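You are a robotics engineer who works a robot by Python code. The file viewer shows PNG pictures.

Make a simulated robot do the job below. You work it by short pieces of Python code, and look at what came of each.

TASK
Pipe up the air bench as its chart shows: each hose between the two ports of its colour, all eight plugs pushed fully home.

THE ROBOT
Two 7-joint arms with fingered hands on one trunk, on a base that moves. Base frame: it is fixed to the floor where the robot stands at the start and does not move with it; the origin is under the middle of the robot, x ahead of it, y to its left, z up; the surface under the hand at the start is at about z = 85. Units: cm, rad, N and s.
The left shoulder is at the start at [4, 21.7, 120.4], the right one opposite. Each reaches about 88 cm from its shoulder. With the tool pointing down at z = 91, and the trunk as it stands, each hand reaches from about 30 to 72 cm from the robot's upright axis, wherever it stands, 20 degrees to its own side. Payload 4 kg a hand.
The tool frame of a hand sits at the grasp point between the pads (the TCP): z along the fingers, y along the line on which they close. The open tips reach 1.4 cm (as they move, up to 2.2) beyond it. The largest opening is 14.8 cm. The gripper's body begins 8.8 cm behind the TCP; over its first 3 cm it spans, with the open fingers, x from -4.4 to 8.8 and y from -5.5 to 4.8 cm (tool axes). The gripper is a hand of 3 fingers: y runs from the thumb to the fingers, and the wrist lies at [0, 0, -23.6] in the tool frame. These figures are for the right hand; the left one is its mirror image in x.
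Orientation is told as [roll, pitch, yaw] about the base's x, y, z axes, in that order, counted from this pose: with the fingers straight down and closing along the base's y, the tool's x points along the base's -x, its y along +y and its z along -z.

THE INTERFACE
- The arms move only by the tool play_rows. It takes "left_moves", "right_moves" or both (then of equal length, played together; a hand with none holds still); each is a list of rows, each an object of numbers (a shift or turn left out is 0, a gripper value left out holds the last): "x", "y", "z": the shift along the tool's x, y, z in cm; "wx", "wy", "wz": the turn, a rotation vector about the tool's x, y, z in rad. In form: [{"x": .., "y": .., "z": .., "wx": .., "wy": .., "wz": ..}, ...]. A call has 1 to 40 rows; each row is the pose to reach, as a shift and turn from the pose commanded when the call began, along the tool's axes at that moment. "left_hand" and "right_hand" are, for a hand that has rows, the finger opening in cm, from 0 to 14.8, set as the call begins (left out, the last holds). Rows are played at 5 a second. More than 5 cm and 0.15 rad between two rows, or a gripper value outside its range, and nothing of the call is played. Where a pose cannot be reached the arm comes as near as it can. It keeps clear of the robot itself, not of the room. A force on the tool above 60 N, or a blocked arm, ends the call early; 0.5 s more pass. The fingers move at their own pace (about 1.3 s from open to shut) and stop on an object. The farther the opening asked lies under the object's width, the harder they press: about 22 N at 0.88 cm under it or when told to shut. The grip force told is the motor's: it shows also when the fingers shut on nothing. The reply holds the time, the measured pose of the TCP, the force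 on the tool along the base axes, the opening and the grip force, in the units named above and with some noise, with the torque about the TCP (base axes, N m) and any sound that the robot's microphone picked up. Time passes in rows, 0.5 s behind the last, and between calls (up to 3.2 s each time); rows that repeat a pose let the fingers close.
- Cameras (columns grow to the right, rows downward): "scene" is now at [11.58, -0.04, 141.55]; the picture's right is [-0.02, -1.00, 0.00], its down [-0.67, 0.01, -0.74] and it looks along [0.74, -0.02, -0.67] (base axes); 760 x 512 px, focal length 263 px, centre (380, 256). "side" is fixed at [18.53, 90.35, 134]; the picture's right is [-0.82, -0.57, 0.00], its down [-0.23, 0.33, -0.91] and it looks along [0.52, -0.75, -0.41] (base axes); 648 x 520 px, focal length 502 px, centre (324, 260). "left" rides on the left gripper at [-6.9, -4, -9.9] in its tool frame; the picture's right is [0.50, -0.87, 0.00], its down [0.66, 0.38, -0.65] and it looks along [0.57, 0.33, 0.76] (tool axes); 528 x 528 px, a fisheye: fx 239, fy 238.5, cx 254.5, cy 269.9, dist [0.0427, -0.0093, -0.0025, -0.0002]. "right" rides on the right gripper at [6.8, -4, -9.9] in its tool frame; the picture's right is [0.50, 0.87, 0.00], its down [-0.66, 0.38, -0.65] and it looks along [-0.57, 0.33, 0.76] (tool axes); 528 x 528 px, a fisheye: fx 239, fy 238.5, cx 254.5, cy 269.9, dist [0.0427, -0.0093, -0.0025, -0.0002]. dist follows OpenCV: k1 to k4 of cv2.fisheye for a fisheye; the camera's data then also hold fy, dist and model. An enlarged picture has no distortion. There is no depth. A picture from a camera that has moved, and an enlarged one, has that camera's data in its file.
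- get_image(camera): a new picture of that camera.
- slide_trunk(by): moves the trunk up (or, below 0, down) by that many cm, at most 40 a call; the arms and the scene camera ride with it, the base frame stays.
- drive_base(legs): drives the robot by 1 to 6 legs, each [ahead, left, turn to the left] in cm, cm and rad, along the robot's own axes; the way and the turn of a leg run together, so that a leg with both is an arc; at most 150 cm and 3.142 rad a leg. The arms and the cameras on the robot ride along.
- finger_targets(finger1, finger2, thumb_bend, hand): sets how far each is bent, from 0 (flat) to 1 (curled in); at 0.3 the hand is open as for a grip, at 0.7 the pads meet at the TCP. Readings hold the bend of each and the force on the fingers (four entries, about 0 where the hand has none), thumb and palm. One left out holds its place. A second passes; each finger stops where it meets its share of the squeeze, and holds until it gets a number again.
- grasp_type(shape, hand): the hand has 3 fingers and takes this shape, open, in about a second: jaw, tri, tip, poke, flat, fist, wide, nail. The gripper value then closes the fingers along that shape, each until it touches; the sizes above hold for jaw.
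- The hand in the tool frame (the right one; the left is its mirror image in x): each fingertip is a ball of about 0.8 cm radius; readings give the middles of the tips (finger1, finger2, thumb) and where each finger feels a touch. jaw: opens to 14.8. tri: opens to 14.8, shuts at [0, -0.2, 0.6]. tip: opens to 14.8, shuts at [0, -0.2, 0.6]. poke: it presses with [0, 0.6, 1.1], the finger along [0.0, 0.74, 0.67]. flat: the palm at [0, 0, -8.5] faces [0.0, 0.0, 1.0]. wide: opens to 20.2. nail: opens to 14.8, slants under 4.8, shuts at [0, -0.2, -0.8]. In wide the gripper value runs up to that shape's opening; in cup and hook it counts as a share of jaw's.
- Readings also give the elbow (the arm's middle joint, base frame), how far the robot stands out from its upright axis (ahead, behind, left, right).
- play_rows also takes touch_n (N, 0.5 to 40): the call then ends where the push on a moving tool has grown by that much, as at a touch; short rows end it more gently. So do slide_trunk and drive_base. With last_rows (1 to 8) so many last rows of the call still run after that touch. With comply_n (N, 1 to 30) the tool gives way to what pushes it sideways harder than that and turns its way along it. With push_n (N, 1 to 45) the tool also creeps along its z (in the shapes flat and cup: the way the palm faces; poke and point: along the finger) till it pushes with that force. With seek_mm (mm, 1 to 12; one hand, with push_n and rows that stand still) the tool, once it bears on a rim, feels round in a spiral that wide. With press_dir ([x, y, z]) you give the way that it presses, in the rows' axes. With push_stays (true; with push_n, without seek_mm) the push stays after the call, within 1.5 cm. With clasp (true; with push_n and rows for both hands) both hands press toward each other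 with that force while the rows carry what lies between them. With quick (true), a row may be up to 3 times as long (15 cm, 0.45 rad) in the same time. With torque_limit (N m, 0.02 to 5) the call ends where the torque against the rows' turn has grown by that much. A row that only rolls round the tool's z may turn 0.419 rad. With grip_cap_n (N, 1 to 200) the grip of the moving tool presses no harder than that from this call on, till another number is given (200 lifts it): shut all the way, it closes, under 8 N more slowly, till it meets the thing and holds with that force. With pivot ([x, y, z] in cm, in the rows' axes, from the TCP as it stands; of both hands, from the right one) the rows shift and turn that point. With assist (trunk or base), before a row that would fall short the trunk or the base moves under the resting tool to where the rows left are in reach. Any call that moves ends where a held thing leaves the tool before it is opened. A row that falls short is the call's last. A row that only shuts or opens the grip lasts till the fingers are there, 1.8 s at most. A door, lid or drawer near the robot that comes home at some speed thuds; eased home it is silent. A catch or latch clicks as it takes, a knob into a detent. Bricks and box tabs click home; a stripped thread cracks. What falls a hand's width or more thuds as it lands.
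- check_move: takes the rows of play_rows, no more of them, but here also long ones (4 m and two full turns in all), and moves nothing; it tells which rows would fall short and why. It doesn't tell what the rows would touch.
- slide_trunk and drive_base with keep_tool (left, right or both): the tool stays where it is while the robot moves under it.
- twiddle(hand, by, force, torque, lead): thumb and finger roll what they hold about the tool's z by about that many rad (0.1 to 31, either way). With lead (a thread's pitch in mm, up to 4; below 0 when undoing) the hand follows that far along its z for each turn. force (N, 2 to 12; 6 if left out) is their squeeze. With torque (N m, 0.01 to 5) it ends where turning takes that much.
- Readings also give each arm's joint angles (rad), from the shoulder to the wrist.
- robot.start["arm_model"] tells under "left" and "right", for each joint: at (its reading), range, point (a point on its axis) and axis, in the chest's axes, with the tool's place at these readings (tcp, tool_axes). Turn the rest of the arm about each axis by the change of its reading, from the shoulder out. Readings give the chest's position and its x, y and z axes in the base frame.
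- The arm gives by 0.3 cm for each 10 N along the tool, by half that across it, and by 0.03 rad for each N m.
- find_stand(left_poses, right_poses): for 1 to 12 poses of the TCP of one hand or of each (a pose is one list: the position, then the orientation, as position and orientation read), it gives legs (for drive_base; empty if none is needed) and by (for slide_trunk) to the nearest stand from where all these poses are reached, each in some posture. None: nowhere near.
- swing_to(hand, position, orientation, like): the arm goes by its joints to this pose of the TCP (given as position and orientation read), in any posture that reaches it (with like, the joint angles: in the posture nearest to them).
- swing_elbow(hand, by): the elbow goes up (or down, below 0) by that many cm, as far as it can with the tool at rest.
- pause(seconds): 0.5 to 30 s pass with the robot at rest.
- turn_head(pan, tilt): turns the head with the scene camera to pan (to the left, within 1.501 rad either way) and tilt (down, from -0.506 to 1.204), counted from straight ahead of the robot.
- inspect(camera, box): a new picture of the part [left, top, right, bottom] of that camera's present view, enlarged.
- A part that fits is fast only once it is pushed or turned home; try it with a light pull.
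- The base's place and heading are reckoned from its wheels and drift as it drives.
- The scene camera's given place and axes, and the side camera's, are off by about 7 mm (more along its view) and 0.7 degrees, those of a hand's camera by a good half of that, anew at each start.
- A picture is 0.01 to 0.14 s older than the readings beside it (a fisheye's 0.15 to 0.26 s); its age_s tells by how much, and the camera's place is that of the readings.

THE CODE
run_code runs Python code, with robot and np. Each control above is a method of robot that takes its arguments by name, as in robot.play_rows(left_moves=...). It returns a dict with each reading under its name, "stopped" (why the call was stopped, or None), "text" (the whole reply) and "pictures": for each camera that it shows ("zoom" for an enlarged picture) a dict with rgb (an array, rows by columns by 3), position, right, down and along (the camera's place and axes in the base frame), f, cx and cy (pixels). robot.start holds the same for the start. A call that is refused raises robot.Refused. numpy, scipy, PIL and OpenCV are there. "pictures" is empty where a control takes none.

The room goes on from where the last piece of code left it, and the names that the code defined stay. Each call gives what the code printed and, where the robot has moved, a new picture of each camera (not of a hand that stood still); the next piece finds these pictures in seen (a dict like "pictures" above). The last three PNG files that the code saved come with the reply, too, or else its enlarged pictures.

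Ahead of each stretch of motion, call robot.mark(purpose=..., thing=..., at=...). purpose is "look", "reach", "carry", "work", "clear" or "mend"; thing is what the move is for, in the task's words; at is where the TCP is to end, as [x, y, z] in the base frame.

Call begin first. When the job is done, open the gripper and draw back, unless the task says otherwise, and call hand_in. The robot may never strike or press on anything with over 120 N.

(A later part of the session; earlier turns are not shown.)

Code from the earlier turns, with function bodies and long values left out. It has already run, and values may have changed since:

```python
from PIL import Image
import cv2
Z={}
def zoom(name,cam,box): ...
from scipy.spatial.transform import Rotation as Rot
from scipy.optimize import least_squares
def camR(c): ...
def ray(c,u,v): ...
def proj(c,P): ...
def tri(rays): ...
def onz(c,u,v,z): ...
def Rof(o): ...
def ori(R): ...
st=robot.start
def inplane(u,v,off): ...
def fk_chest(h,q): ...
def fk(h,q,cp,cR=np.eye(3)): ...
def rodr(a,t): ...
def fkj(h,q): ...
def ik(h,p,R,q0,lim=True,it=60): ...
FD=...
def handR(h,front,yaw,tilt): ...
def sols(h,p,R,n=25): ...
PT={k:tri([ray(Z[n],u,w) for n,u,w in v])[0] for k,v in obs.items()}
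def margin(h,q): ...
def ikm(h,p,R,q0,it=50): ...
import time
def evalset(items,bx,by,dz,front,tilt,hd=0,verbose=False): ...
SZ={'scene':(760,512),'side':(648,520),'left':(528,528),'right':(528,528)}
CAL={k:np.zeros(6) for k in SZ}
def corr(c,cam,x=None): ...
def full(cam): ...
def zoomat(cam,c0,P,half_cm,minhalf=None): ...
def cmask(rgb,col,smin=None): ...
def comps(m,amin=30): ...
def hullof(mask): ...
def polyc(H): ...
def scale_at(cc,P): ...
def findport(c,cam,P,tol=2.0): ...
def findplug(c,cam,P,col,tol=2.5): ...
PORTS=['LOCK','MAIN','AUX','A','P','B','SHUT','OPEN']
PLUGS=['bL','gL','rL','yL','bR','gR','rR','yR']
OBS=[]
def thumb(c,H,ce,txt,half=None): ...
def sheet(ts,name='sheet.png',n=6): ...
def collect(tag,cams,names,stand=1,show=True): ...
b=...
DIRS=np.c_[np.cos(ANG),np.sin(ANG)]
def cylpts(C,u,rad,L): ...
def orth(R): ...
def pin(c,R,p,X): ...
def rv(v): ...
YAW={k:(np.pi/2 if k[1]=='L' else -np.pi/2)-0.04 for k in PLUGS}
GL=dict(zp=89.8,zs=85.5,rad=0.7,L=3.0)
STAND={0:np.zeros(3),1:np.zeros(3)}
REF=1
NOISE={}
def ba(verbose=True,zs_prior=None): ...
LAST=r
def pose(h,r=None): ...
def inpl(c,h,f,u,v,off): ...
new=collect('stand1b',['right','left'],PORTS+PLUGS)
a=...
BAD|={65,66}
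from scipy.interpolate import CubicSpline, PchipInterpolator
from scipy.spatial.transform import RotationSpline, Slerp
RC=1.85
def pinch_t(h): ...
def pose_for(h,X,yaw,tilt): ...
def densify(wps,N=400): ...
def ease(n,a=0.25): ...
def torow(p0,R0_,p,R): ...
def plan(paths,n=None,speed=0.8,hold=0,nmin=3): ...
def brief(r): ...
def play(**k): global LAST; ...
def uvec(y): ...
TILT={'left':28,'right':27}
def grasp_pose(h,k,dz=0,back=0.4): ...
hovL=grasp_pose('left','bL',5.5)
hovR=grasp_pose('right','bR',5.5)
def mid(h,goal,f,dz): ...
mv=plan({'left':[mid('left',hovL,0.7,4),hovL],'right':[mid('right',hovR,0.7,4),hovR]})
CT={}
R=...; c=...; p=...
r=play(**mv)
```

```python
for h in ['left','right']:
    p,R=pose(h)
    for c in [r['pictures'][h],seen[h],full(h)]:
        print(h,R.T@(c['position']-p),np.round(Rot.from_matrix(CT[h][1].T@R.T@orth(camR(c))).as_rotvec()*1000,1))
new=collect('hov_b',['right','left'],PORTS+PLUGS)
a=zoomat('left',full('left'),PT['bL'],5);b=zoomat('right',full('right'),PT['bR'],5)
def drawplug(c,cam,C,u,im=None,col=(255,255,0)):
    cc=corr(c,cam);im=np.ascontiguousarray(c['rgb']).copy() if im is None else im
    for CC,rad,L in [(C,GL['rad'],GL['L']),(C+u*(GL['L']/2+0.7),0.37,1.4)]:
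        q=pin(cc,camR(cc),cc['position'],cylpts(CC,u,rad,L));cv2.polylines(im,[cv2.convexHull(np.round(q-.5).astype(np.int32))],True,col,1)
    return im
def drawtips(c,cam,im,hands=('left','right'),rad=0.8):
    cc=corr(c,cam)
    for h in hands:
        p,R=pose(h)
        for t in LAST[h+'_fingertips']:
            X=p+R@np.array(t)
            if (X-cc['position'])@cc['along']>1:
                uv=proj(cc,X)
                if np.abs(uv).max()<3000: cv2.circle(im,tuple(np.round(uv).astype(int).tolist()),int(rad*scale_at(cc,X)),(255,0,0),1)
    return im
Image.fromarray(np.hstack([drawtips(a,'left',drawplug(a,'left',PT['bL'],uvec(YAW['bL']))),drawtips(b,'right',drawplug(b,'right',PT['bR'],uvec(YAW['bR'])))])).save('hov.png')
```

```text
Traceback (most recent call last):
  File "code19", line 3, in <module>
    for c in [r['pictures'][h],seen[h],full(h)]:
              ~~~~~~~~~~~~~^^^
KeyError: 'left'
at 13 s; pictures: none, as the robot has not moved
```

```python
for h in ['left','right']:
    p,R=pose(h)
    for c in [seen[h],full(h)]:
        print(h,R.T@(c['position']-p),np.round(Rot.from_matrix(CT[h][1].T@R.T@orth(camR(c))).as_rotvec()*1000,1))
new=collect('hov_b',['right','left'],PORTS+PLUGS)
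a=zoomat('left',full('left'),PT['bL'],5);b=zoomat('right',full('right'),PT['bR'],5)
def drawplug(c,cam,C,u,im=None,col=(255,255,0)):
    cc=corr(c,cam);im=np.ascontiguousarray(c['rgb']).copy() if im is None else im
    for CC,rad,L in [(C,GL['rad'],GL['L']),(C+u*(GL['L']/2+0.7),0.37,1.4)]:
        q=pin(cc,camR(cc),cc['position'],cylpts(CC,u,rad,L));cv2.polylines(im,[cv2.convexHull(np.round(q-.5).astype(np.int32))],True,col,1)
    return im
def drawtips(c,cam,im,hands=('left','right'),rad=0.8):
    cc=corr(c,cam)
    for h in hands:
        p,R=pose(h)
        for t in LAST[h+'_fingertips']:
            X=p+R@np.array(t)
            if (X-cc['position'])@cc['along']>1:
                uv=proj(cc,X)
                if np.abs(uv).max()<3000: cv2.circle(im,tuple(np.round(uv).astype(int).tolist()),int(rad*scale_at(cc,X)),(255,0,0),1)
    return im
Image.fromarray(np.hstack([drawtips(a,'left',drawplug(a,'left',PT['bL'],uvec(YAW['bL']))),drawtips(b,'right',drawplug(b,'right',PT['bR'],uvec(YAW['bR'])))])).save('hov.png')
```

```text
left [-6.83 -3.98 -9.93] [-2.  -1.3  1.6]
left [-6.83 -3.98 -9.93] [-2.  -1.3  1.6]
right [ 6.87 -3.84 -9.8 ] [ 1.  -1.  -1.3]
right [ 6.87 -3.84 -9.8 ] [ 1.  -1.  -1.3]
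at 13 s; pictures: sheet.png, hov.png
```

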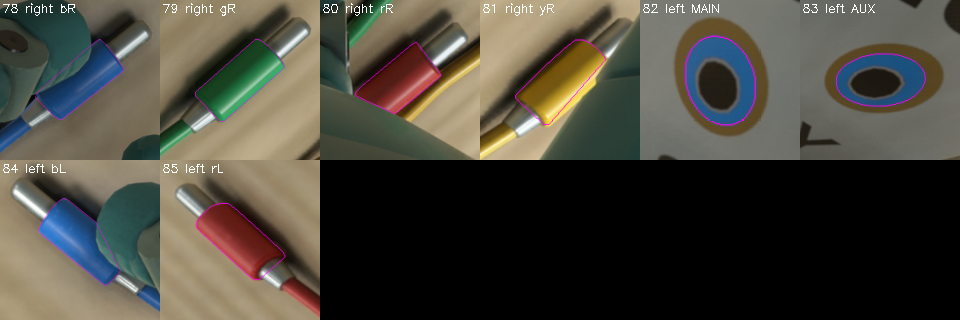

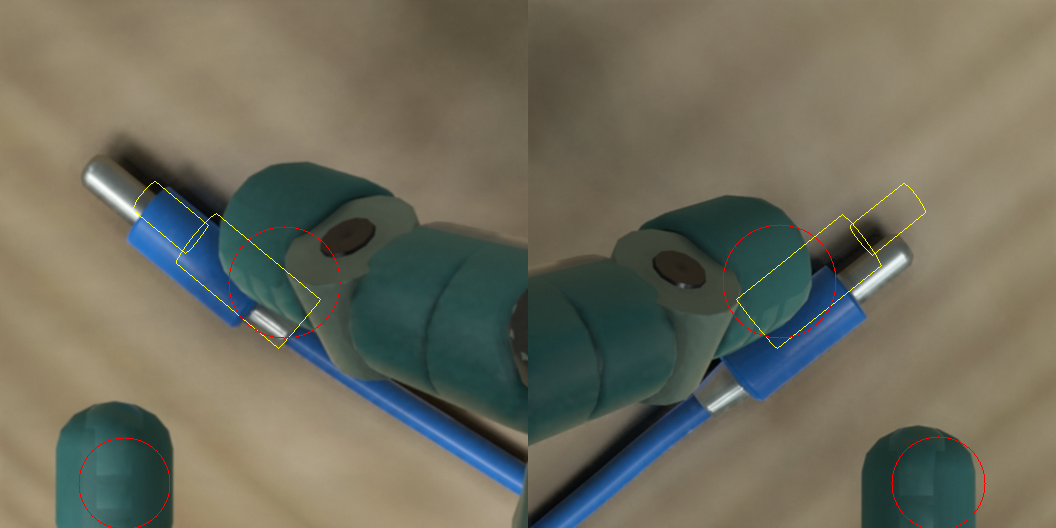

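```python
BAD|={78,80}
new=collect('hov_b',['scene'],PORTS+PLUGS)
ba()
ims=[]
for cam,k in [('scene','bL'),('scene','bR'),('side','bL')]:
    a=zoomat(cam,full(cam),PT[k]+[0,0,4],9)
    ims.append(drawtips(a,cam,drawplug(a,cam,PT[k],uvec(YAW[k])))[:512])
Image.fromarray(np.hstack(ims)).save('hov.png')
for t in NOISE: print(t,NOISE[t][:3],NOISE[t][3:]*1000)
```

```text
scene [-0.25  0.66 -1.35] [0.46 0.26 0.31] sd [0.13 0.18 0.18] [0.1  0.1  0.09]
side [ 0.28  0.12 -0.08] [0.13 0.36 0.36] sd [0.26 0.2  0.26] [0.07 0.13 0.09]
left [0.31 0.59 0.3 ] [-0.34  0.27 -0.27] sd [0.11 0.09 0.17] [0.14 0.1  0.12]
right [ 0.55  0.37 -0.84] [ 0.18 -0.16  0.08] sd [0.1  0.16 0.15] [0.11 0.11 0.11]
{0: array([ 0.01, -0.08,  0.01])} [90.13 85.42  0.64  2.74] [0.19 0.19 0.01 0.02]
A [89.24 20.04 90.13]  [0.08 0.07]
AUX [89.81 34.87 90.13]  [0.08 0.07]
B [88.84  9.64 90.13]  [0.08 0.09]
LOCK [90.63 56.91 90.13]  [0.1  0.08]
MAIN [90.04 40.89 90.13]  [0.08 0.07]
OPEN [ 87.42 -27.21  90.13]  [0.13 0.16]
P [89.04 14.83 90.13]  [0.08 0.08]
SHUT [88.26 -5.18 90.13]  [0.1  0.11]
bL [76.82 40.42 85.42] 84.1 [0.1  0.07]
bR [ 73.1  -16.03  85.42] -93.7 [0.12 0.14]
gL [59.97 30.91 85.42] 88.4 [0.12 0.08]
gR [ 58.55 -21.62  85.42] -91.6 [0.14 0.15]
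rL [59.93 56.08 85.42] 85.6 [0.13 0.08]
rR [ 54.77 -10.32  85.42] -94.9 [0.14 0.13]
yL [52.85 22.86 85.42] 87.9 [0.13 0.09]
yR [ 50.99 -25.63  85.42] -92.1 [0.16 0.17]
rms 0.3345363964776188 []
('stand1', 'left') [ 0.02  0.03 -0.02] [0.59 0.06 0.74]
('stand1', 'right') [ 0.05  0.08 -0.09] [-0.06  0.97  0.11]
('stand1', 'scene') [-0.01  0.    0.01] [-0.3   0.21  0.09]
('start', 'scene') [ 0.    0.   -0.01] [ 0.51 -0.55  0.09]
('hov_b', 'left') [-0.03 -0.04 -0.01] [0.15 1.45 0.33]
('hov_b', 'right') [ 0.02  0.   -0.01] [-0.28 -0.04 -0.09]
('hov_b', 'scene') [ 0. -0.  0.] [-0.19  0.15 -0.34]
('stand1b', 'left') [ 0.01 -0.03  0.02] [-1.7  -0.4   0.06]
('stand1b', 'right') [-0.06 -0.05  0.11] [-0.24 -1.08 -0.19]
at 13 s; pictures: sheet.png
```

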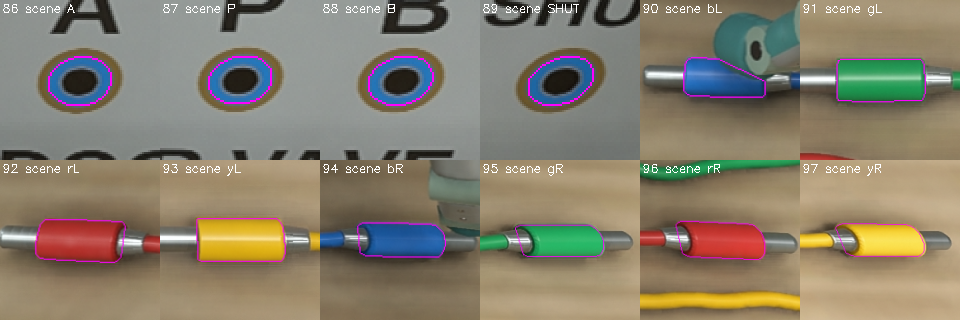

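View /workdir/runs/start0/hov.png

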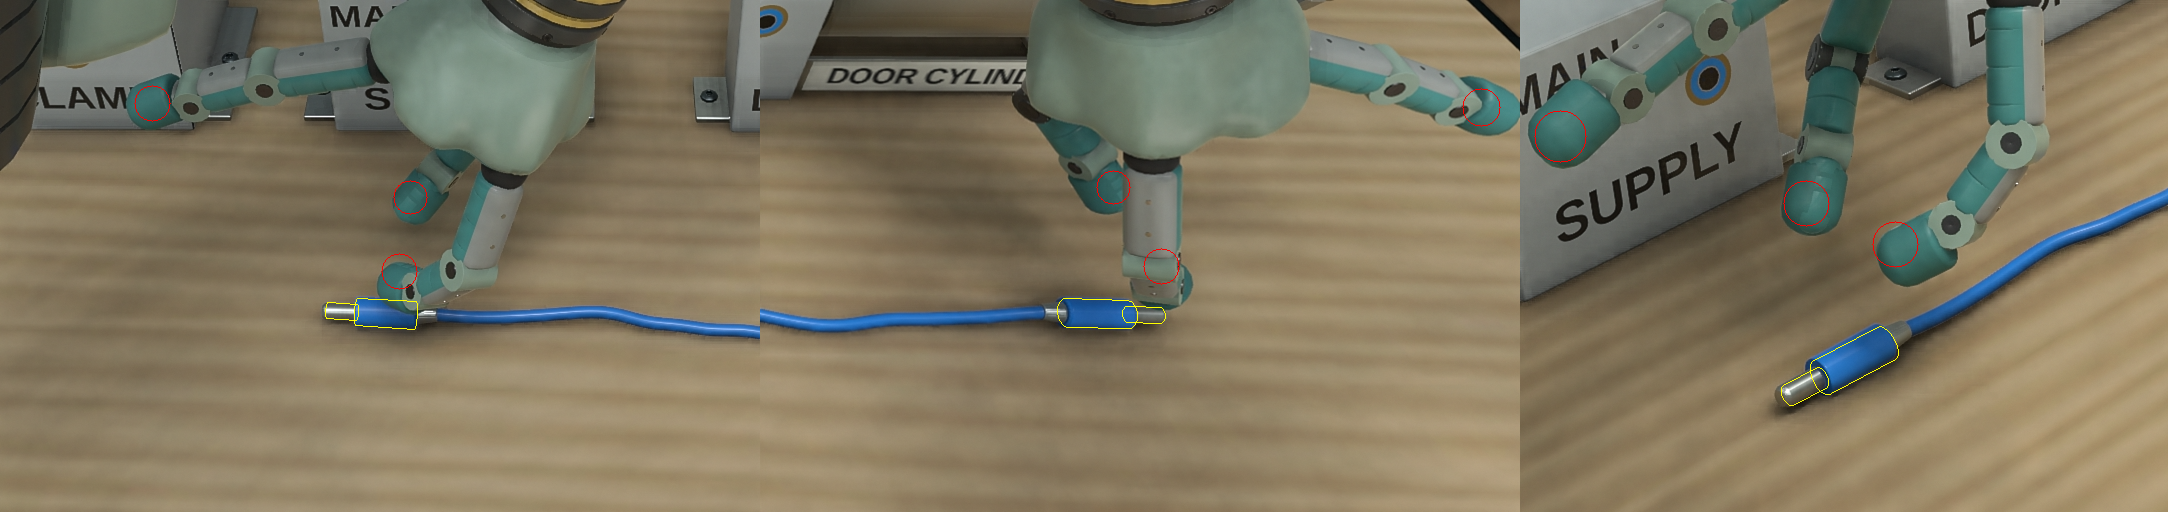

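```python
BAD|={90}
def nominalCT(h):
    s=1 if h=='right' else -1
    rad=np.array([s*0.866,-0.5,0]);a=np.radians(40.85)
    al=-rad*np.sin(a)+np.array([0,0,np.cos(a)]);dn=-rad*np.cos(a)-np.array([0,0,np.sin(a)])
    return np.array([s*6.86,-3.96,-9.87]),np.array([np.cross(dn,al),dn,al]).T
NCT={h:nominalCT(h) for h in ['left','right']}
for h in NCT: print(Rot.from_matrix(NCT[h][1].T@CT[h][1]).as_rotvec()*1000)
FN=['f1','f2','th']
TH,PH=np.meshgrid(np.linspace(0,np.pi/2,9),np.arange(32)*np.pi/16)
SPH=np.c_[(np.sin(TH)*np.cos(PH)).ravel(),(np.sin(TH)*np.sin(PH)).ravel(),np.cos(TH).ravel()]
SPH=np.vstack([SPH,np.c_[np.cos(PH[:,0]),np.sin(PH[:,0]),-1.2*np.ones(32)]])
TS=np.array([1.0,1.0,0.85,0.0])  # half width, half thickness, end radius, shift along the link
def psi_of(b): return np.radians(np.interp(b,[0,0.3,0.6,0.7],[-30,-8,30,36]))
def tippts(h,f,t,b,ts=None):
    ts=TS if ts is None else ts
    rad=FD[h][f]/np.linalg.norm(FD[h][f]);z=np.array([0,0,1.]);ps=psi_of(b);d=z*np.cos(ps)-rad*np.sin(ps);w=np.cross(z,rad);n=np.cross(d,w)
    return np.array(t)+d*ts[3]+(SPH*ts[:3])@np.array([w,n,d]),d
def teal(rgb):
    hsv=cv2.cvtColor(cv2.GaussianBlur(np.ascontiguousarray(rgb),(0,0),0.8),cv2.COLOR_RGB2HSV);h,s=hsv[...,0],hsv[...,1]
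    return ((h>=70)&(h<=97)&(s>70)).astype(np.uint8)
TOBS=[]
def camtool(cam,h,c,tcp,cal=None):
    cal=CAL[cam] if cal is None else cal
    if cam==h: p,R=NCT[h]
    else: p,R=tcp[1].T@(c['position']-tcp[0]),tcp[1].T@orth(camR(c))
    return p+R@cal[:3],R@rv(cal[3:])
def tipobs(tag,cam,h,fi,c=None,rd=None,stand=1,grow=0.55):
    rd=rd or LAST;tcp=pose(h,rd);t=rd[h+'_fingertips'][fi];b=rd[h+'_bend'][fi]
    if c is None: c=zoomat(cam,full(cam),tcp[0]+tcp[1]@np.array(t),2.6)
    if c is None: return None
    p,R=camtool(cam,h,c,tcp);X,d=tippts(h,FN[fi],t,b);q=pin(c,R,p,X);sc=c['f']/((np.array(t)-p)@R[:,2])
    m=np.zeros(c['rgb'].shape[:2],np.uint8);cv2.fillConvexPoly(m,cv2.convexHull(np.round(q).astype(np.int32)),1)
    m=(cv2.distanceTransform(1-m,cv2.DIST_L2,3)<grow*sc).astype(np.uint8)&cv2.morphologyEx(teal(c['rgb']),cv2.MORPH_OPEN,np.ones((5,5),np.uint8))
    cs=comps(m,50)
    if not cs: return None
    H=hullof(max(cs,key=lambda a:a[1])[0]);e=pin(c,R,p,np.array([t,np.array(t)+d]));a0=np.arctan2(*(e[1]-e[0])[::-1])
    an=a0+np.radians(np.linspace(-80,80,9));D=np.c_[np.cos(an),np.sin(an)]
    o=dict(tag=tag,cam=cam,h=h,fi=fi,t=t,b=b,tcp=tcp,c={a:v for a,v in c.items() if a!='rgb'},D=D,sup=(H@D.T).max(0),stand=stand,sc=sc)
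    TOBS.append(o);im=dict(c);im['rgb']=c['rgb'].copy()
    for dd in D: cv2.circle(im['rgb'],tuple(H[np.argmax(H@dd)].astype(int).tolist()),max(1,int(sc/20)),(255,255,0),-1)
    cv2.polylines(im['rgb'],[cv2.convexHull(np.round(q).astype(np.int32))],True,(255,0,0),1)
    return thumb(im,H,e[0],f'{len(TOBS)-1} {cam} {h} {fi}',half=sc*2.2)
ts=[]
for h in ['left','right']:
    for cam in [h,'scene','side']:
        if (cam,h)==('side','right'): continue
        for fi in range(3): ts.append(tipobs('hov_b',cam,h,fi))
ts.append(tipobs('start','side','left',0,Z['h1'],st,0));ts.append(tipobs('start','side','left',1,Z['h1'],st,0))
ts.append(tipobs('start','scene','right',0,Z['s_R'],st,0));ts.append(tipobs('start','scene','right',1,Z['s_R'],st,0))
ts.append(tipobs('start','scene','left',1,Z['h2'],st,0));ts.append(tipobs('start','scene','left',2,Z['h2'],st,0));ts.append(tipobs('start','right','right',2,Z['h3'],st,0))
sheet([t for t in ts if t is not None],'tipsheet.png',8)
```

```text
[1.16 1.12 0.3 ]
[-0.54  0.76 -1.19]
at 13 s; pictures: tipsheet.png
```

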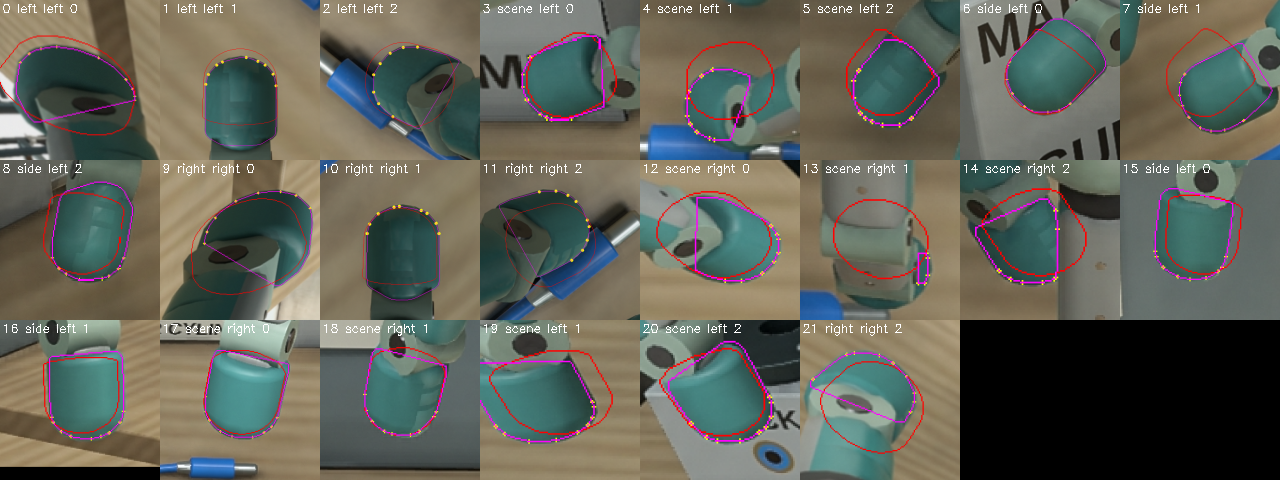

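```python
TBAD={13,14,19}
TS=np.array([1.0,1.0,0.85,0.0,0.0])
def tippts(h,f,t,b,ts=None):
    ts=TS if ts is None else ts
    rad=FD[h][f]/np.linalg.norm(FD[h][f]);z=np.array([0,0,1.]);ps=psi_of(b);d=z*np.cos(ps)-rad*np.sin(ps);w=np.cross(z,rad);n=rad*np.cos(ps)+z*np.sin(ps)
    return np.array(t)+d*ts[3]+n*ts[4]+(SPH*ts[:3])@np.array([w,n,d]),d
def ba(verbose=True,zs_prior=None,psig=0.08,rsig=0.002,its=4):
    global TS
    ob=[o for i,o in enumerate(OBS) if i not in BAD]+[o for i,o in enumerate(TOBS) if i not in TBAD]
    names=sorted({o['name'] for o in ob if 'name' in o})
    tags=sorted({(o['tag'],o['cam']) for o in ob if o['cam']!='side' and o['cam']!=o.get('h')}|{(o['tag'],o['h']) for o in ob if 'h' in o and o['h']!=o['cam']})
    stands=[s for s in sorted({o['stand'] for o in ob}) if s!=REF]
    x0=[];idx={};pri=[]
    def add(key,val,mean=None,sig=None):
        idx[key]=slice(len(x0),len(x0)+len(val))
        for j,v in enumerate(val):
            if sig is not None: pri.append((len(x0),mean[j],sig[j]))
            x0.append(v)
    for cam in SZ:
        s=[0.5,0.5,0.9,.01,.01,.01] if cam in('scene','side') else [0.35,0.35,0.55,.006,.006,.006]
        add(('cal',cam),CAL[cam],np.zeros(6),s)
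    for t in tags: add(('n',)+t,NOISE.get(t,np.zeros(6)),np.zeros(6),[psig]*3+[rsig]*3)
    for s in stands: add(('s',s),STAND.get(s,np.zeros(3)),np.zeros(3),[.7,.7,.01])
    for k in names:
        if k in PORTS: add(k,list(PT[k][:2]))
        else: add(k,list(PT[k][:2])+[YAW[k]])
    add('g',[GL['zp'],GL['zs'],GL['rad'],GL['L']],[90,zs_prior[0] if zs_prior else 85.7,.7,3],[3,zs_prior[1] if zs_prior else 3,.1,.2])
    add('ts',TS,[1,1,.85,0,0],[.2,.2,.2,.3,.3])
    for j,o in enumerate(ob):
        if 'R' not in o: o['R']=orth(camR(o['c']))
        if 'sup' not in o: o['sup']=(o['H']@DIRS.T).max(0)
    pi=np.array([p[0] for p in pri]);pm=np.array([p[1] for p in pri]);ps=np.array([p[2] for p in pri])
    def tostand(p,R,st_,x):
        if st_==REF: return p,R
        s=x[idx[('s',st_)]];Rz=rv([0,0,s[2]]);c0=np.array([60,15,0.]);return Rz@(p-c0)+c0+[s[0],s[1],0],Rz@R
    def one(o,x):
        cal=x[idx[('cal',o['cam'])]];c=o['c']
        if o['cam']==o.get('h'): p,R=NCT[o['h']];p=p+R@cal[:3];R=R@rv(cal[3:])
        else:
            R=o['R'];p=np.array(c['position'])
            if o['cam']!='side':
                n=x[idx[('n',o['tag'],o['cam'])]];p=p+n[:3];R=rv(n[3:])@R
            p=p+R@cal[:3];R=R@rv(cal[3:])
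            p,R=tostand(p,R,0 if o['cam']=='side' else o['stand'],x)
        if 'h' in o:
            X,_=tippts(o['h'],FN[o['fi']],o['t'],o['b'],x[idx['ts']]);sg=0.1
            if o['cam']!=o['h']:
                n=x[idx[('n',o['tag'],o['h'])]];tp,tR=tostand(o['tcp'][0]+n[:3],rv(n[3:])@o['tcp'][1],o['stand'],x);X=tp+X@tR.T;sg=0.18
            return ((pin(c,R,p,X)@o['D'].T).max(0)-o['sup'])/(sg*o['sc'])
        g=x[idx['g']];v=x[idx[o['name']]]
        if o['name'] in PORTS:
            X=np.array([[v[0],v[1],g[0]]]);sc=c['f']/((X[0]-p)@R[:,2])
            return (pin(c,R,p,X)[0]-o['uv'])/np.hypot(0.5,0.015*sc)
        C=np.array([v[0],v[1],g[1]]);sc=c['f']/((C-p)@R[:,2])
        d=(pin(c,R,p,cylpts(C,np.array([np.cos(v[2]),np.sin(v[2]),0]),g[2],g[3]))@DIRS.T).max(0)-o['sup']
        sg=np.hypot(0.8,0.025*sc)*2
        return np.r_[(d[:8]-d[8:])/2/sg,(d[:8]+d[8:]-np.mean(d)*2)/2/sg,np.mean(d)/sg]
    x0=np.array(x0,float)
    lens=[len(one(o,x0)) for o in ob];off=np.r_[0,np.cumsum(lens)]
    def deps(o):
        ks={('cal',o['cam'])}|({'ts'} if 'h' in o else {o['name'],'g'})
        if o['cam']!=o.get('h'):
            if o['cam']!='side':ks.add(('n',o['tag'],o['cam']))
            else: ks.add(('s',0))
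            if 'h' in o: ks.add(('n',o['tag'],o['h']))
            if o['stand']!=REF:ks.add(('s',o['stand']))
        return np.concatenate([np.arange(len(x0))[idx[k]] for k in ks if k in idx])
    x=x0.copy()
    for it in range(its):
        J=np.zeros((off[-1]+len(pi),len(x)));r=np.zeros(len(J))
        for j,o in enumerate(ob):
            r0=one(o,x);w=1/np.sqrt(max(1,np.sqrt(np.mean(r0**2))/1.0)) if it>0 else 1;r[off[j]:off[j+1]]=r0*w
            for d in deps(o):
                xx=x.copy();xx[d]+=1e-5;J[off[j]:off[j+1],d]=(one(o,xx)-r0)/1e-5*w
        J[off[-1]+np.arange(len(pi)),pi]=1/ps;r[off[-1]:]=(x[pi]-pm)/ps
        Hs=J.T@J+1e-6*np.eye(len(x));x=x-np.linalg.solve(Hs,J.T@r)
    sd=np.sqrt(np.diag(np.linalg.inv(Hs)))
    g=x[idx['g']];GL.update(zp=g[0],zs=g[1],rad=g[2],L=g[3]);TS=x[idx['ts']]
    for cam in SZ: CAL[cam]=x[idx[('cal',cam)]]
    for t in tags: NOISE[t]=x[idx[('n',)+t]]
    for s in stands: STAND[s]=x[idx[('s',s)]]
    for k in names:
        v=x[idx[k]];PT[k]=np.array([v[0],v[1],g[0] if k in PORTS else g[1]])
        if k not in PORTS: YAW[k]=v[2]
    if verbose:
        for cam in SZ: print(cam,CAL[cam][:3],np.degrees(CAL[cam][3:]),'sd',sd[idx[('cal',cam)]][:3],np.degrees(sd[idx[('cal',cam)]][3:]))
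        print({s:STAND[s] for s in stands},g,sd[idx['g']],'tip',TS)
        for k in names: print(k,PT[k],round(np.degrees(YAW[k]),1) if k in YAW else '',sd[idx[k]][:2])
        e=[np.sqrt(np.mean(one(o,x)**2)) for o in ob]
        print('rms',np.mean(e),[(next(i for i,a in enumerate(TOBS if 'h' in o else OBS) if a is o),o['cam'],o.get('name',o.get('h')),round(float(v),1)) for o,v in zip(ob,e) if v>1.2])
t0=time.time();ba();print(time.time()-t0)
for t in NOISE: print(t,NOISE[t][:3],NOISE[t][3:]*1000)
def drawtips(c,cam,im,hands=('left','right')):
    for h in hands:
        tcp=pose(h);p,R=camtool(cam,h,c,tcp)
        for fi in range(3):
            X,_=tippts(h,FN[fi],LAST[h+'_fingertips'][fi],LAST[h+'_bend'][fi])
            if ((X-p)@R[:,2]).min()>1:
                q=pin(c,R,p,X)
                if np.abs(q).max()<5000: cv2.polylines(im,[cv2.convexHull(np.round(q-.5).astype(np.int32))],True,(255,0,0),1)
    return im
a=zoomat('left',full('left'),PT['bL'],6);b=zoomat('right',full('right'),PT['bR'],6)
Image.fromarray(np.hstack([drawtips(a,'left',drawplug(a,'left',PT['bL'],uvec(YAW['bL']))),drawtips(b,'right',drawplug(b,'right',PT['bR'],uvec(YAW['bR'])))])).save('hov2.png')
```

```text
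scene [-0.27  0.46 -1.24] [0.52 0.24 0.29] sd [0.09 0.1  0.09] [0.1  0.09 0.08]
side [ 0.32 -0.12  0.08] [0.14 0.31 0.37] sd [0.16 0.11 0.15] [0.06 0.11 0.08]
left [ 0.28  0.46 -0.04] [-0.46  0.27 -0.22] sd [0.04 0.05 0.04] [0.14 0.09 0.1 ]
right [ 0.5   0.55 -0.88] [ 0.1  -0.14  0.06] sd [0.04 0.05 0.04] [0.11 0.1  0.09]
{0: array([ 0.14, -0.04,  0.01])} [90.43 85.72  0.64  2.73] [0.08 0.07 0.01 0.02] tip [ 0.97  0.97  0.8  -0.03  0.23]
A [89.35 20.1  90.43]  [0.06 0.05]
AUX [89.93 34.88 90.43]  [0.06 0.06]
B [88.95  9.72 90.43]  [0.07 0.06]
LOCK [90.74 56.86 90.43]  [0.08 0.07]
MAIN [90.14 40.88 90.43]  [0.07 0.06]
OPEN [ 87.55 -27.01  90.43]  [0.1 0.1]
P [89.15 14.9  90.43]  [0.07 0.06]
SHUT [88.38 -5.05 90.43]  [0.08 0.07]
bL [76.98 40.4  85.72] 85.0 [0.06 0.05]
bR [ 73.27 -15.87  85.72] -93.7 [0.08 0.08]
gL [60.16 30.92 85.72] 88.4 [0.06 0.05]
gR [ 58.75 -21.44  85.72] -91.6 [0.08 0.08]
rL [60.12 56.02 85.72] 85.6 [0.07 0.05]
rR [ 54.99 -10.17  85.72] -94.9 [0.07 0.07]
yL [53.06 22.9  85.72] 87.9 [0.06 0.05]
yR [ 51.22 -25.42  85.72] -92.1 [0.09 0.09]
rms 0.29570713131145365 [(84, 'left', 'bL', 1.5)]
4.206959962844849
('stand1', 'left') [ 0.01  0.05 -0.02] [0.51 0.47 0.76]
('stand1', 'right') [ 0.09  0.14 -0.1 ] [-0.79  0.86 -0.48]
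('stand1', 'scene') [-0.   -0.01  0.02] [-0.21  0.09 -0.1 ]
('start', 'scene') [-0.02  0.02 -0.02] [ 0.7  -0.51  0.27]
('hov_b', 'left') [-0.13 -0.08  0.  ] [-0.    1.75  0.35]
('hov_b', 'right') [ 0.04 -0.02 -0.03] [-0.94  0.41  0.28]
('hov_b', 'scene') [ 0.01  0.   -0.  ] [-0.46  0.06 -0.44]
('stand1b', 'left') [ 0.01 -0.04  0.04] [-1.35 -0.25 -0.3 ]
('stand1b', 'right') [-0.04 -0.04  0.11] [-0.34 -1.38 -0.47]
('start', 'left') [-0.    0.01 -0.04] [0.14 0.23 0.1 ]
('start', 'right') [ 0.03 -0.02  0.03] [ 0.08  0.37 -0.21]
at 13 s; pictures: hov2.png
```

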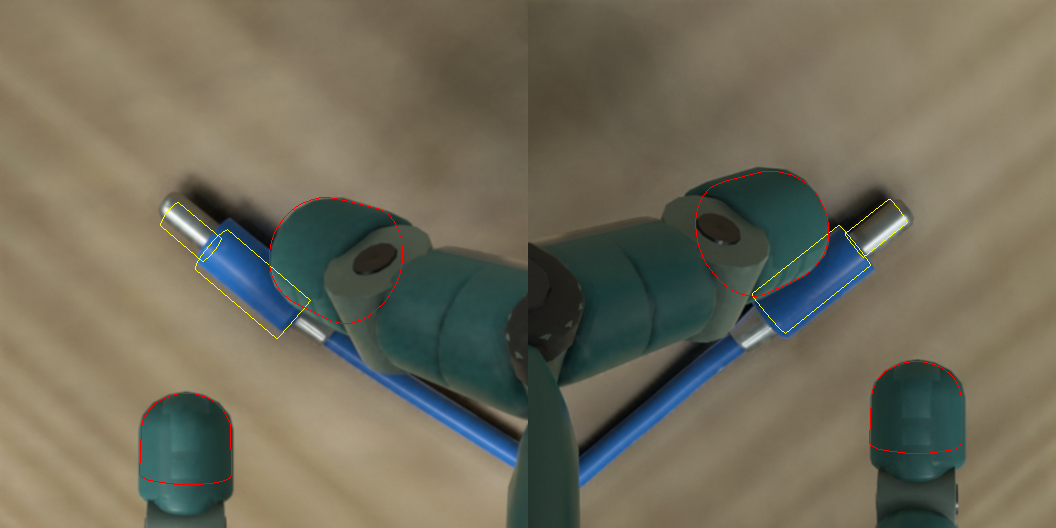

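```python
BAD|={84}
ba(verbose=False)
EST={}
def campose_to_tcp(h,c,n=None):
    R=orth(camR(c));p=np.array(c['position'],float)
    if n is not None: p=p+n[:3];R=rv(n[3:])@R
    Rt=R@NCT[h][1].T;return p-Rt@NCT[h][0],Rt
def pose(h,r=None):
    if r is None and h in EST: return EST[h]
    r=r or LAST;return np.array(r[h+'_position']),Rof(r[h+'_orientation'])
def play(**k):
    global LAST
    LAST=robot.play_rows(**k);EST.clear();brief(LAST);return LAST
for h in ['left','right']:
    EST[h]=campose_to_tcp(h,full(h),NOISE[('hov_b',h)]);print(h,EST[h][0],pose(h,LAST)[0],Rot.from_matrix(EST[h][1]@pose(h,LAST)[1].T).as_rotvec()*1000)
# where the blue plugs are seen from each hand (ray of the spigot tip on the plug's plane)
for h,c,uv,k in [('left',a,(166,198),'bL'),('right',b,(908-528,205),'bR')]:
    p,R=camtool(h,h,c,None);p=EST[h][0]+EST[h][1]@p;R=EST[h][1]@R
    d=R@np.array([(uv[0]-c['cx'])/c['f'],(uv[1]-c['cy'])/c['f'],1]);X=p+d*(GL['zs']-p[2])/d[2]
    print(k,X,PT[k]+uvec(YAW[k])*(1.37+1.5),np.degrees(YAW[k]))
# contact geometry
for tilt in [20,27,32]:
    R=handR('right','f1',0,np.radians(tilt))
    for rr in [2.7,1.9,1.7,1.5]:
        b_=0.6+(2.7-rr)/19;t=FD['right']['f2']*rr+[0,0,0.6];X,_=tippts('right','f2',t,b_);X=(X-np.array([0,0,.6]))@R.T
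        zmin=X[:,2].min();tz=(R@(t-[0,0,.6]));ax=zmin+0.65
        dd=np.hypot(X[:,1],X[:,2]-ax);i=dd.argmin()
        print(tilt,rr,'tip mid',tz,'lowest',round(zmin,2),'gap',round(dd[i]-0.65,2),'contact',X[i],'angle',round(np.degrees(np.arcsin((X[i,2]-ax)/dd[i]))),'front',round(X[:,0].max(),2))
```

```text
left [77.48 40.06 91.24] [77.64 40.2  91.17] [-1.25  2.5  -1.09]
right [ 73.91 -17.11  91.38] [ 73.97 -16.99  91.45] [ 0.34 -0.07  2.47]
bL [77.35 43.39 85.72] [77.2  43.23 85.72] 85.79054589776477
bR [ 73.08 -18.97  85.72] [ 73.09 -18.74  85.72] -93.63729911205651
20 2.7 tip mid [-1.27 -2.34 -0.46] lowest -1.47 gap 0.96 contact [-1.54 -1.59 -0.6 ] angle 8 front -0.41
20 1.9 tip mid [-0.89 -1.65 -0.32] lowest -1.34 gap 0.27 contact [-1.06 -0.91 -0.57] angle 8 front -0.03
20 1.7 tip mid [-0.8  -1.47 -0.29] lowest -1.31 gap 0.1 contact [-0.96 -0.74 -0.53] angle 10 front 0.06
20 1.5 tip mid [-0.7  -1.3  -0.26] lowest -1.28 gap -0.07 contact [-0.87 -0.56 -0.49] angle 14 front 0.16
27 2.7 tip mid [-1.2  -2.34 -0.61] lowest -1.64 gap 0.96 contact [-1.46 -1.59 -0.79] angle 7 front -0.34
27 1.9 tip mid [-0.85 -1.65 -0.43] lowest -1.47 gap 0.27 contact [-0.98 -0.91 -0.69] angle 8 front 0.02
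27 1.7 tip mid [-0.76 -1.47 -0.39] lowest -1.43 gap 0.1 contact [-0.89 -0.74 -0.64] angle 11 front 0.11
27 1.5 tip mid [-0.67 -1.3  -0.34] lowest -1.39 gap -0.07 contact [-0.81 -0.56 -0.59] angle 15 front 0.2
32 2.7 tip mid [-1.14 -2.34 -0.72] lowest -1.76 gap 0.96 contact [-1.38 -1.59 -0.91] angle 7 front -0.29
32 1.9 tip mid [-0.81 -1.65 -0.5 ] lowest -1.56 gap 0.27 contact [-0.92 -0.91 -0.77] angle 8 front 0.06
32 1.7 tip mid [-0.72 -1.47 -0.45] lowest -1.51 gap 0.1 contact [-0.83 -0.74 -0.72] angle 11 front 0.14
32 1.5 tip mid [-0.64 -1.3  -0.4 ] lowest -1.46 gap -0.07 contact [-0.75 -0.56 -0.66] angle 15 front 0.23
at 13 s; pictures: none, as the robot has not moved
```

```python
PT['bL']=PT['bL']+[0.08,0.03,0]
def descend(goals,touch=8):
    mv=plan({h:[(g[0]+[0,0,1.6],g[1]),(g[0]+[0,0,0.45],g[1])] for h,g in goals.items()},n=7)
    for h,g in goals.items():
        p0,R0_=pose(h)
        mv[h+'_moves']+=[torow(p0,R0_,g[0]+[0,0,dz],g[1]) for dz in (0.28,0.13,0,0,0)]
    return mv
gL_=grasp_pose('left','bL',0.47);gR_=grasp_pose('right','bR',0.47)
mv=descend({'left':gL_,'right':gR_})
robot.mark(purpose='reach',thing='blue hose plugs',at=[float(v) for v in gL_[0]])
r=play(touch_n=8,**mv)
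print(gL_[0],gR_[0])
def ownview(name='own.png',hands=('left','right'),half=4.5):
    ims=[]
    for h in hands:
        c0=full(h);p,R=campose_to_tcp(h,c0);c=zoomat(h,c0,p+R@(pinch_t(h)+FD[h]['f1']*0.8),half);Z['own_'+h]=c;ims.append(c['rgb'])
    Image.fromarray(np.hstack(ims)).save(name)
ownview()
```

```text
t 17.6 stopped: None
left tcp [77.14 40.82 87.13] pinch [77.1  40.29 86.16] F [-0.2, -0.7, 1.1] [-0.08, 0.15, 0.51] T [0.04, 0.01, 0.02] q [ 1.48 -0.04 -1.87  0.96 -2.46  2.05 -0.26] elb [58.7, 50.94, 115.99]
    bend [0.01, 0.6, 0.6] ff [0.0, 0.0, 0.0, 0.0, 0.3, 0.1] tips [[-9.69, 5.59, -1.37], [2.31, 1.2, 0.57], [-0.04, -2.62, 0.56]] grip 0.0
right tcp [ 73.25 -15.53  87.03] pinch [ 73.3  -14.98  86.07] F [0.1, 0.0, 0.8] [-0.09, -0.25, 1.44] T [0.03, 0.0, 0.01] q [ 1.66  0.8  -2.17  1.32 -2.26  1.59 -0.32] elb [49.97, -12.88, 121.22]
    bend [0.01, 0.6, 0.6] ff [0.1, 0.7, 0.1, 0.1, 0.5, 0.1] tips [[9.69, 5.58, -1.38], [-2.36, 1.27, 0.61], [-0.01, -2.73, 0.61]] grip 0.3
  > left_touch: [-, -, [0.5, -2.81, 1.43]]
  > right_touch: [-, [-2.54, 0.91, 1.53], [-0.53, -2.91, 1.52]]
  > left joints allow a turn about the tool's z of: [2.793, -3.316]
  > right joints allow a turn about the tool's z of: [3.665, -2.793]
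[77.08 40.54 87.15] [ 73.26 -16.03  87.14]
at 18 s; pictures: scene, right, left, side, own.png
```

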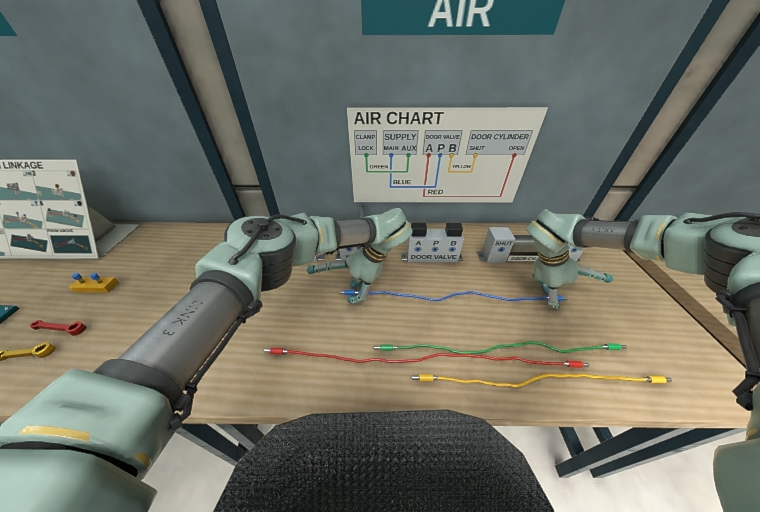

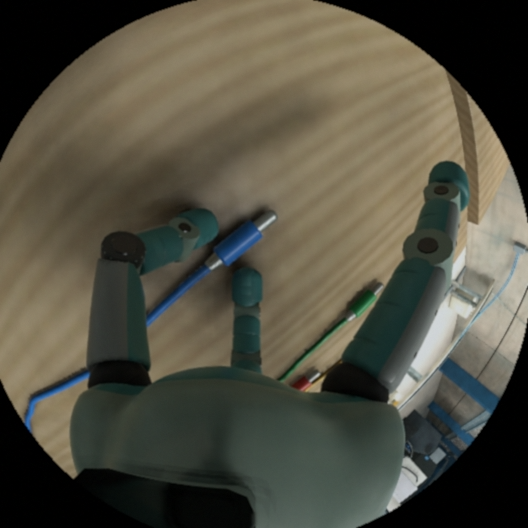

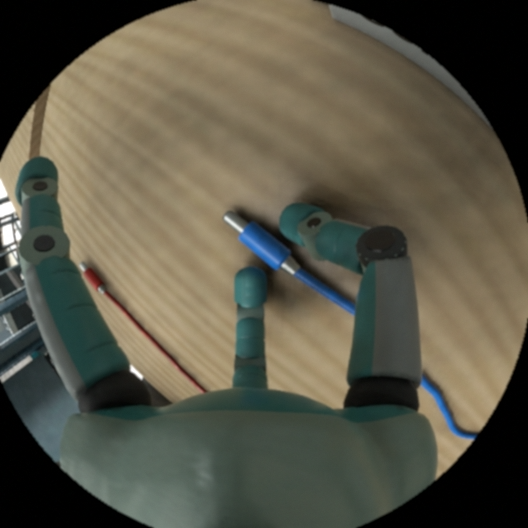

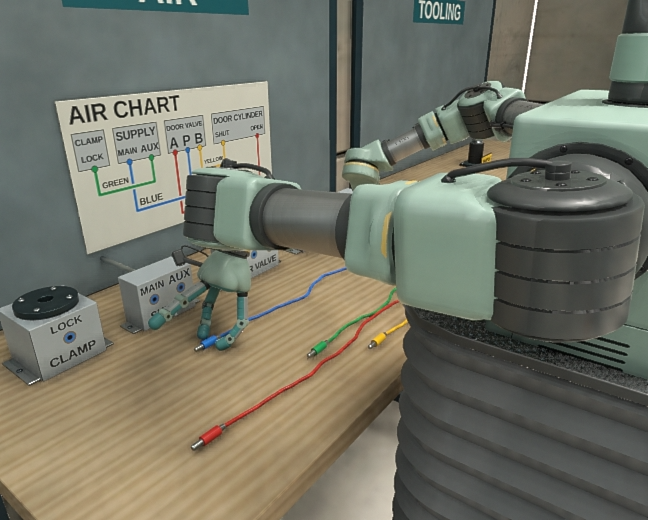

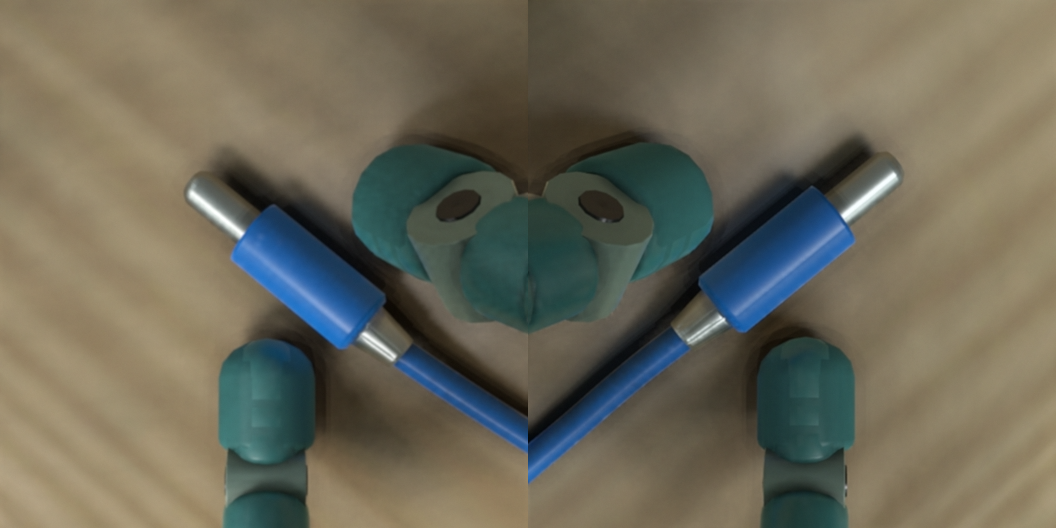

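```python
new=collect('grasp_b',['right','left'],PLUGS)
def handaxes(h,tilt):
    R=handR(h,'f1',0,np.radians(tilt));return R.T   # columns: forward, left, up in tool axes
def fit_sleeve(h,c,col,tilt,x0=None,zfix=None,ax=None):
    A=handaxes(h,tilt);p,R=camtool(h,h,c,None)
    x0=np.array([0.4,0,-0.35,0,0]) if x0 is None else x0
    m0=cv2.morphologyEx(cmask(c['rgb'],col),cv2.MORPH_CLOSE,np.ones((3,3),np.uint8));uv=pin(c,R,p,(pinch_t(h)+A@x0[:3])[None])[0]
    H=hullof(min(comps(m0,1500),key=lambda a:np.linalg.norm(a[2]-uv))[0]);sup=(H@DIRS.T).max(0)
    def f(x):
        u=A@np.array([np.cos(x[3])*np.cos(x[4]),np.sin(x[3])*np.cos(x[4]),np.sin(x[4])])
        d=(pin(c,R,p,cylpts(pinch_t(h)+A@x[:3],u,GL['rad'],GL['L']))@DIRS.T).max(0)-sup
        return np.r_[d,[] if zfix is None else [(x[2]-zfix)*100,x[4]*300]]
    s=least_squares(f,x0);return s.x,np.sqrt(np.mean(s.fun**2))
for h in ['left','right']:
    print(h,fit_sleeve(h,Z['own_'+h],'b',TILT[h]),fit_sleeve(h,Z['own_'+h],'b',TILT[h],zfix=85.7-86.13))
    print(campose_to_tcp(h,Z['own_'+h])[0])
```

```text
left (array([ 0.08, -0.35,  0.03,  0.01, -0.  ]), np.float64(1.025459583274402)) (array([ 0.13, -0.11, -0.41,  0.02, -0.  ]), np.float64(2.652522547415117))
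[77.23 40.76 87.16]
right (array([0.57, 0.36, 0.11, 0.04, 0.07]), np.float64(0.8189929397072427)) (array([ 0.61,  0.11, -0.41, -0.  ,  0.  ]), np.float64(2.8396695580811344))
[ 73.33 -15.76  87.07]
at 18 s; pictures: sheet.png
```

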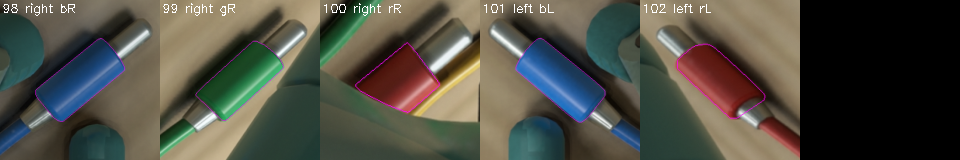

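```python
BAD|={100}
def fit_dims(h,c,col,tilt,z):
    A=handaxes(h,tilt);p,R=camtool(h,h,c,None)
    m0=cv2.morphologyEx(cmask(c['rgb'],col),cv2.MORPH_CLOSE,np.ones((3,3),np.uint8));uv=pin(c,R,p,(pinch_t(h))[None])[0]
    H=hullof(min(comps(m0,1500),key=lambda a:np.linalg.norm(a[2]-uv))[0]);sup=(H@DIRS.T).max(0)
    f=lambda x:(pin(c,R,p,cylpts(pinch_t(h)+A@[x[0],x[1],z],A@uvec(x[2]),x[3],x[4]))@DIRS.T).max(0)-sup
    s=least_squares(f,[0.3,0,0,.65,2.8]);return np.round(s.x,3).tolist(),np.sqrt(np.mean(s.fun**2))
for h in ['left','right']: print(fit_dims(h,Z['own_'+h],'b',TILT[h],-0.43))
def relrows(h,ds):
    p,R=pose(h);return [torow(p,R,p+np.array(d,float),R) for d in ds]
r=play(left_moves=relrows('left',[[0,-0.05,-0.12],[0,-0.1,-0.22]]),right_moves=relrows('right',[[0,0,-0.08],[0,0,-0.15]]))
def fingers(h,b):
    global LAST
    LAST=robot.finger_targets(hand=h,finger2=b,thumb_bend=b);EST.clear();brief(LAST);return LAST
r=fingers('left',0.72)
ownview(hands=('left',))
```

```text
([0.129, -0.092, 0.011, 0.655, 2.855], np.float64(0.9835890883243821))
([0.609, 0.089, 0.001, 0.663, 2.852], np.float64(0.916258136143126))
t 18.5 stopped: stopped in row 2 (right hand): the held thing left the tool; the commanded pose is now the measured one
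left tcp [77.03 40.72 87.23] pinch [76.99 40.19 86.26] F [-1.0, -0.3, 0.9]  T [0.01, 0.01, 0.0] q [ 1.48 -0.04 -1.87  0.97 -2.46  2.05 -0.25] elb [58.91, 50.58, 116.35]
    bend [0.01, 0.6, 0.6] ff [0.1, 0.1, 0.0, 0.1, 0.7, 0.0] tips [[-9.69, 5.59, -1.37], [2.31, 1.2, 0.57], [-0.04, -2.62, 0.56]] grip 0.6
right tcp [ 73.29 -15.52  87.  ] pinch [ 73.34 -14.97  86.04] F [-0.7, 0.7, 1.3]  T [-0.01, 0.04, 0.02] q [ 1.66  0.8  -2.17  1.32 -2.26  1.59 -0.32] elb [50.06, -12.6, 121.13]
    bend [0.01, 0.6, 0.6] ff [0.0, 1.1, 0.0, 0.1, 0.0, 0.0] tips [[9.69, 5.58, -1.38], [-2.22, 1.34, 0.62], [-0.08, -2.54, 0.57]] grip 0.6
  > left_touch: [-, -, [0.45, -2.8, 1.46]]
  > right_touch: [-, [-2.4, 0.89, 1.52], -]
  > left joints allow a turn about the tool's z of: [2.793, -3.316]
  > right joints allow a turn about the tool's z of: [3.665, -2.793]
  > stopped in row 2 (right hand): the held thing left the tool; the commanded pose is now the measured one
t 19.9 stopped: None
left tcp [77.23 40.72 87.26] pinch [77.19 40.19 86.29] F [-1.8, -0.4, 4.4] [0.19, -0.42, 2.05] T [-0.03, -0.03, -0.03] q [ 1.48 -0.04 -1.87  0.97 -2.46  2.05 -0.25] elb [58.87, 50.57, 115.93]
    bend [0.01, 0.71, 0.68] ff [0.0, 6.8, 0.0, 0.0, 11.4, 0.0] tips [[-9.69, 5.59, -1.37], [0.26, 0.49, 0.54], [-0.04, -1.7, 0.97]] grip 9.1
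right tcp [ 73.21 -15.53  87.  ] pinch [ 73.26 -14.98  86.04] F [-0.4, 0.3, 0.4] [0.07, -0.15, 0.35] T [0.04, 0.01, 0.04] q [ 1.66  0.8  -2.17  1.32 -2.26  1.59 -0.32] elb [49.87, -12.91, 121.15]
    bend [0.01, 0.6, 0.6] ff [0.0, 0.0, 0.1, 0.0, 0.0, 0.0] tips [[9.69, 5.58, -1.38], [-2.29, 1.27, 0.67], [-0.06, -2.65, 0.48]] grip 0.0
  > left_touch: [-, [0.37, -0.03, 1.33], [0.26, -1.5, 1.4]]
at 20 s; pictures: scene, left, side, own.png
```

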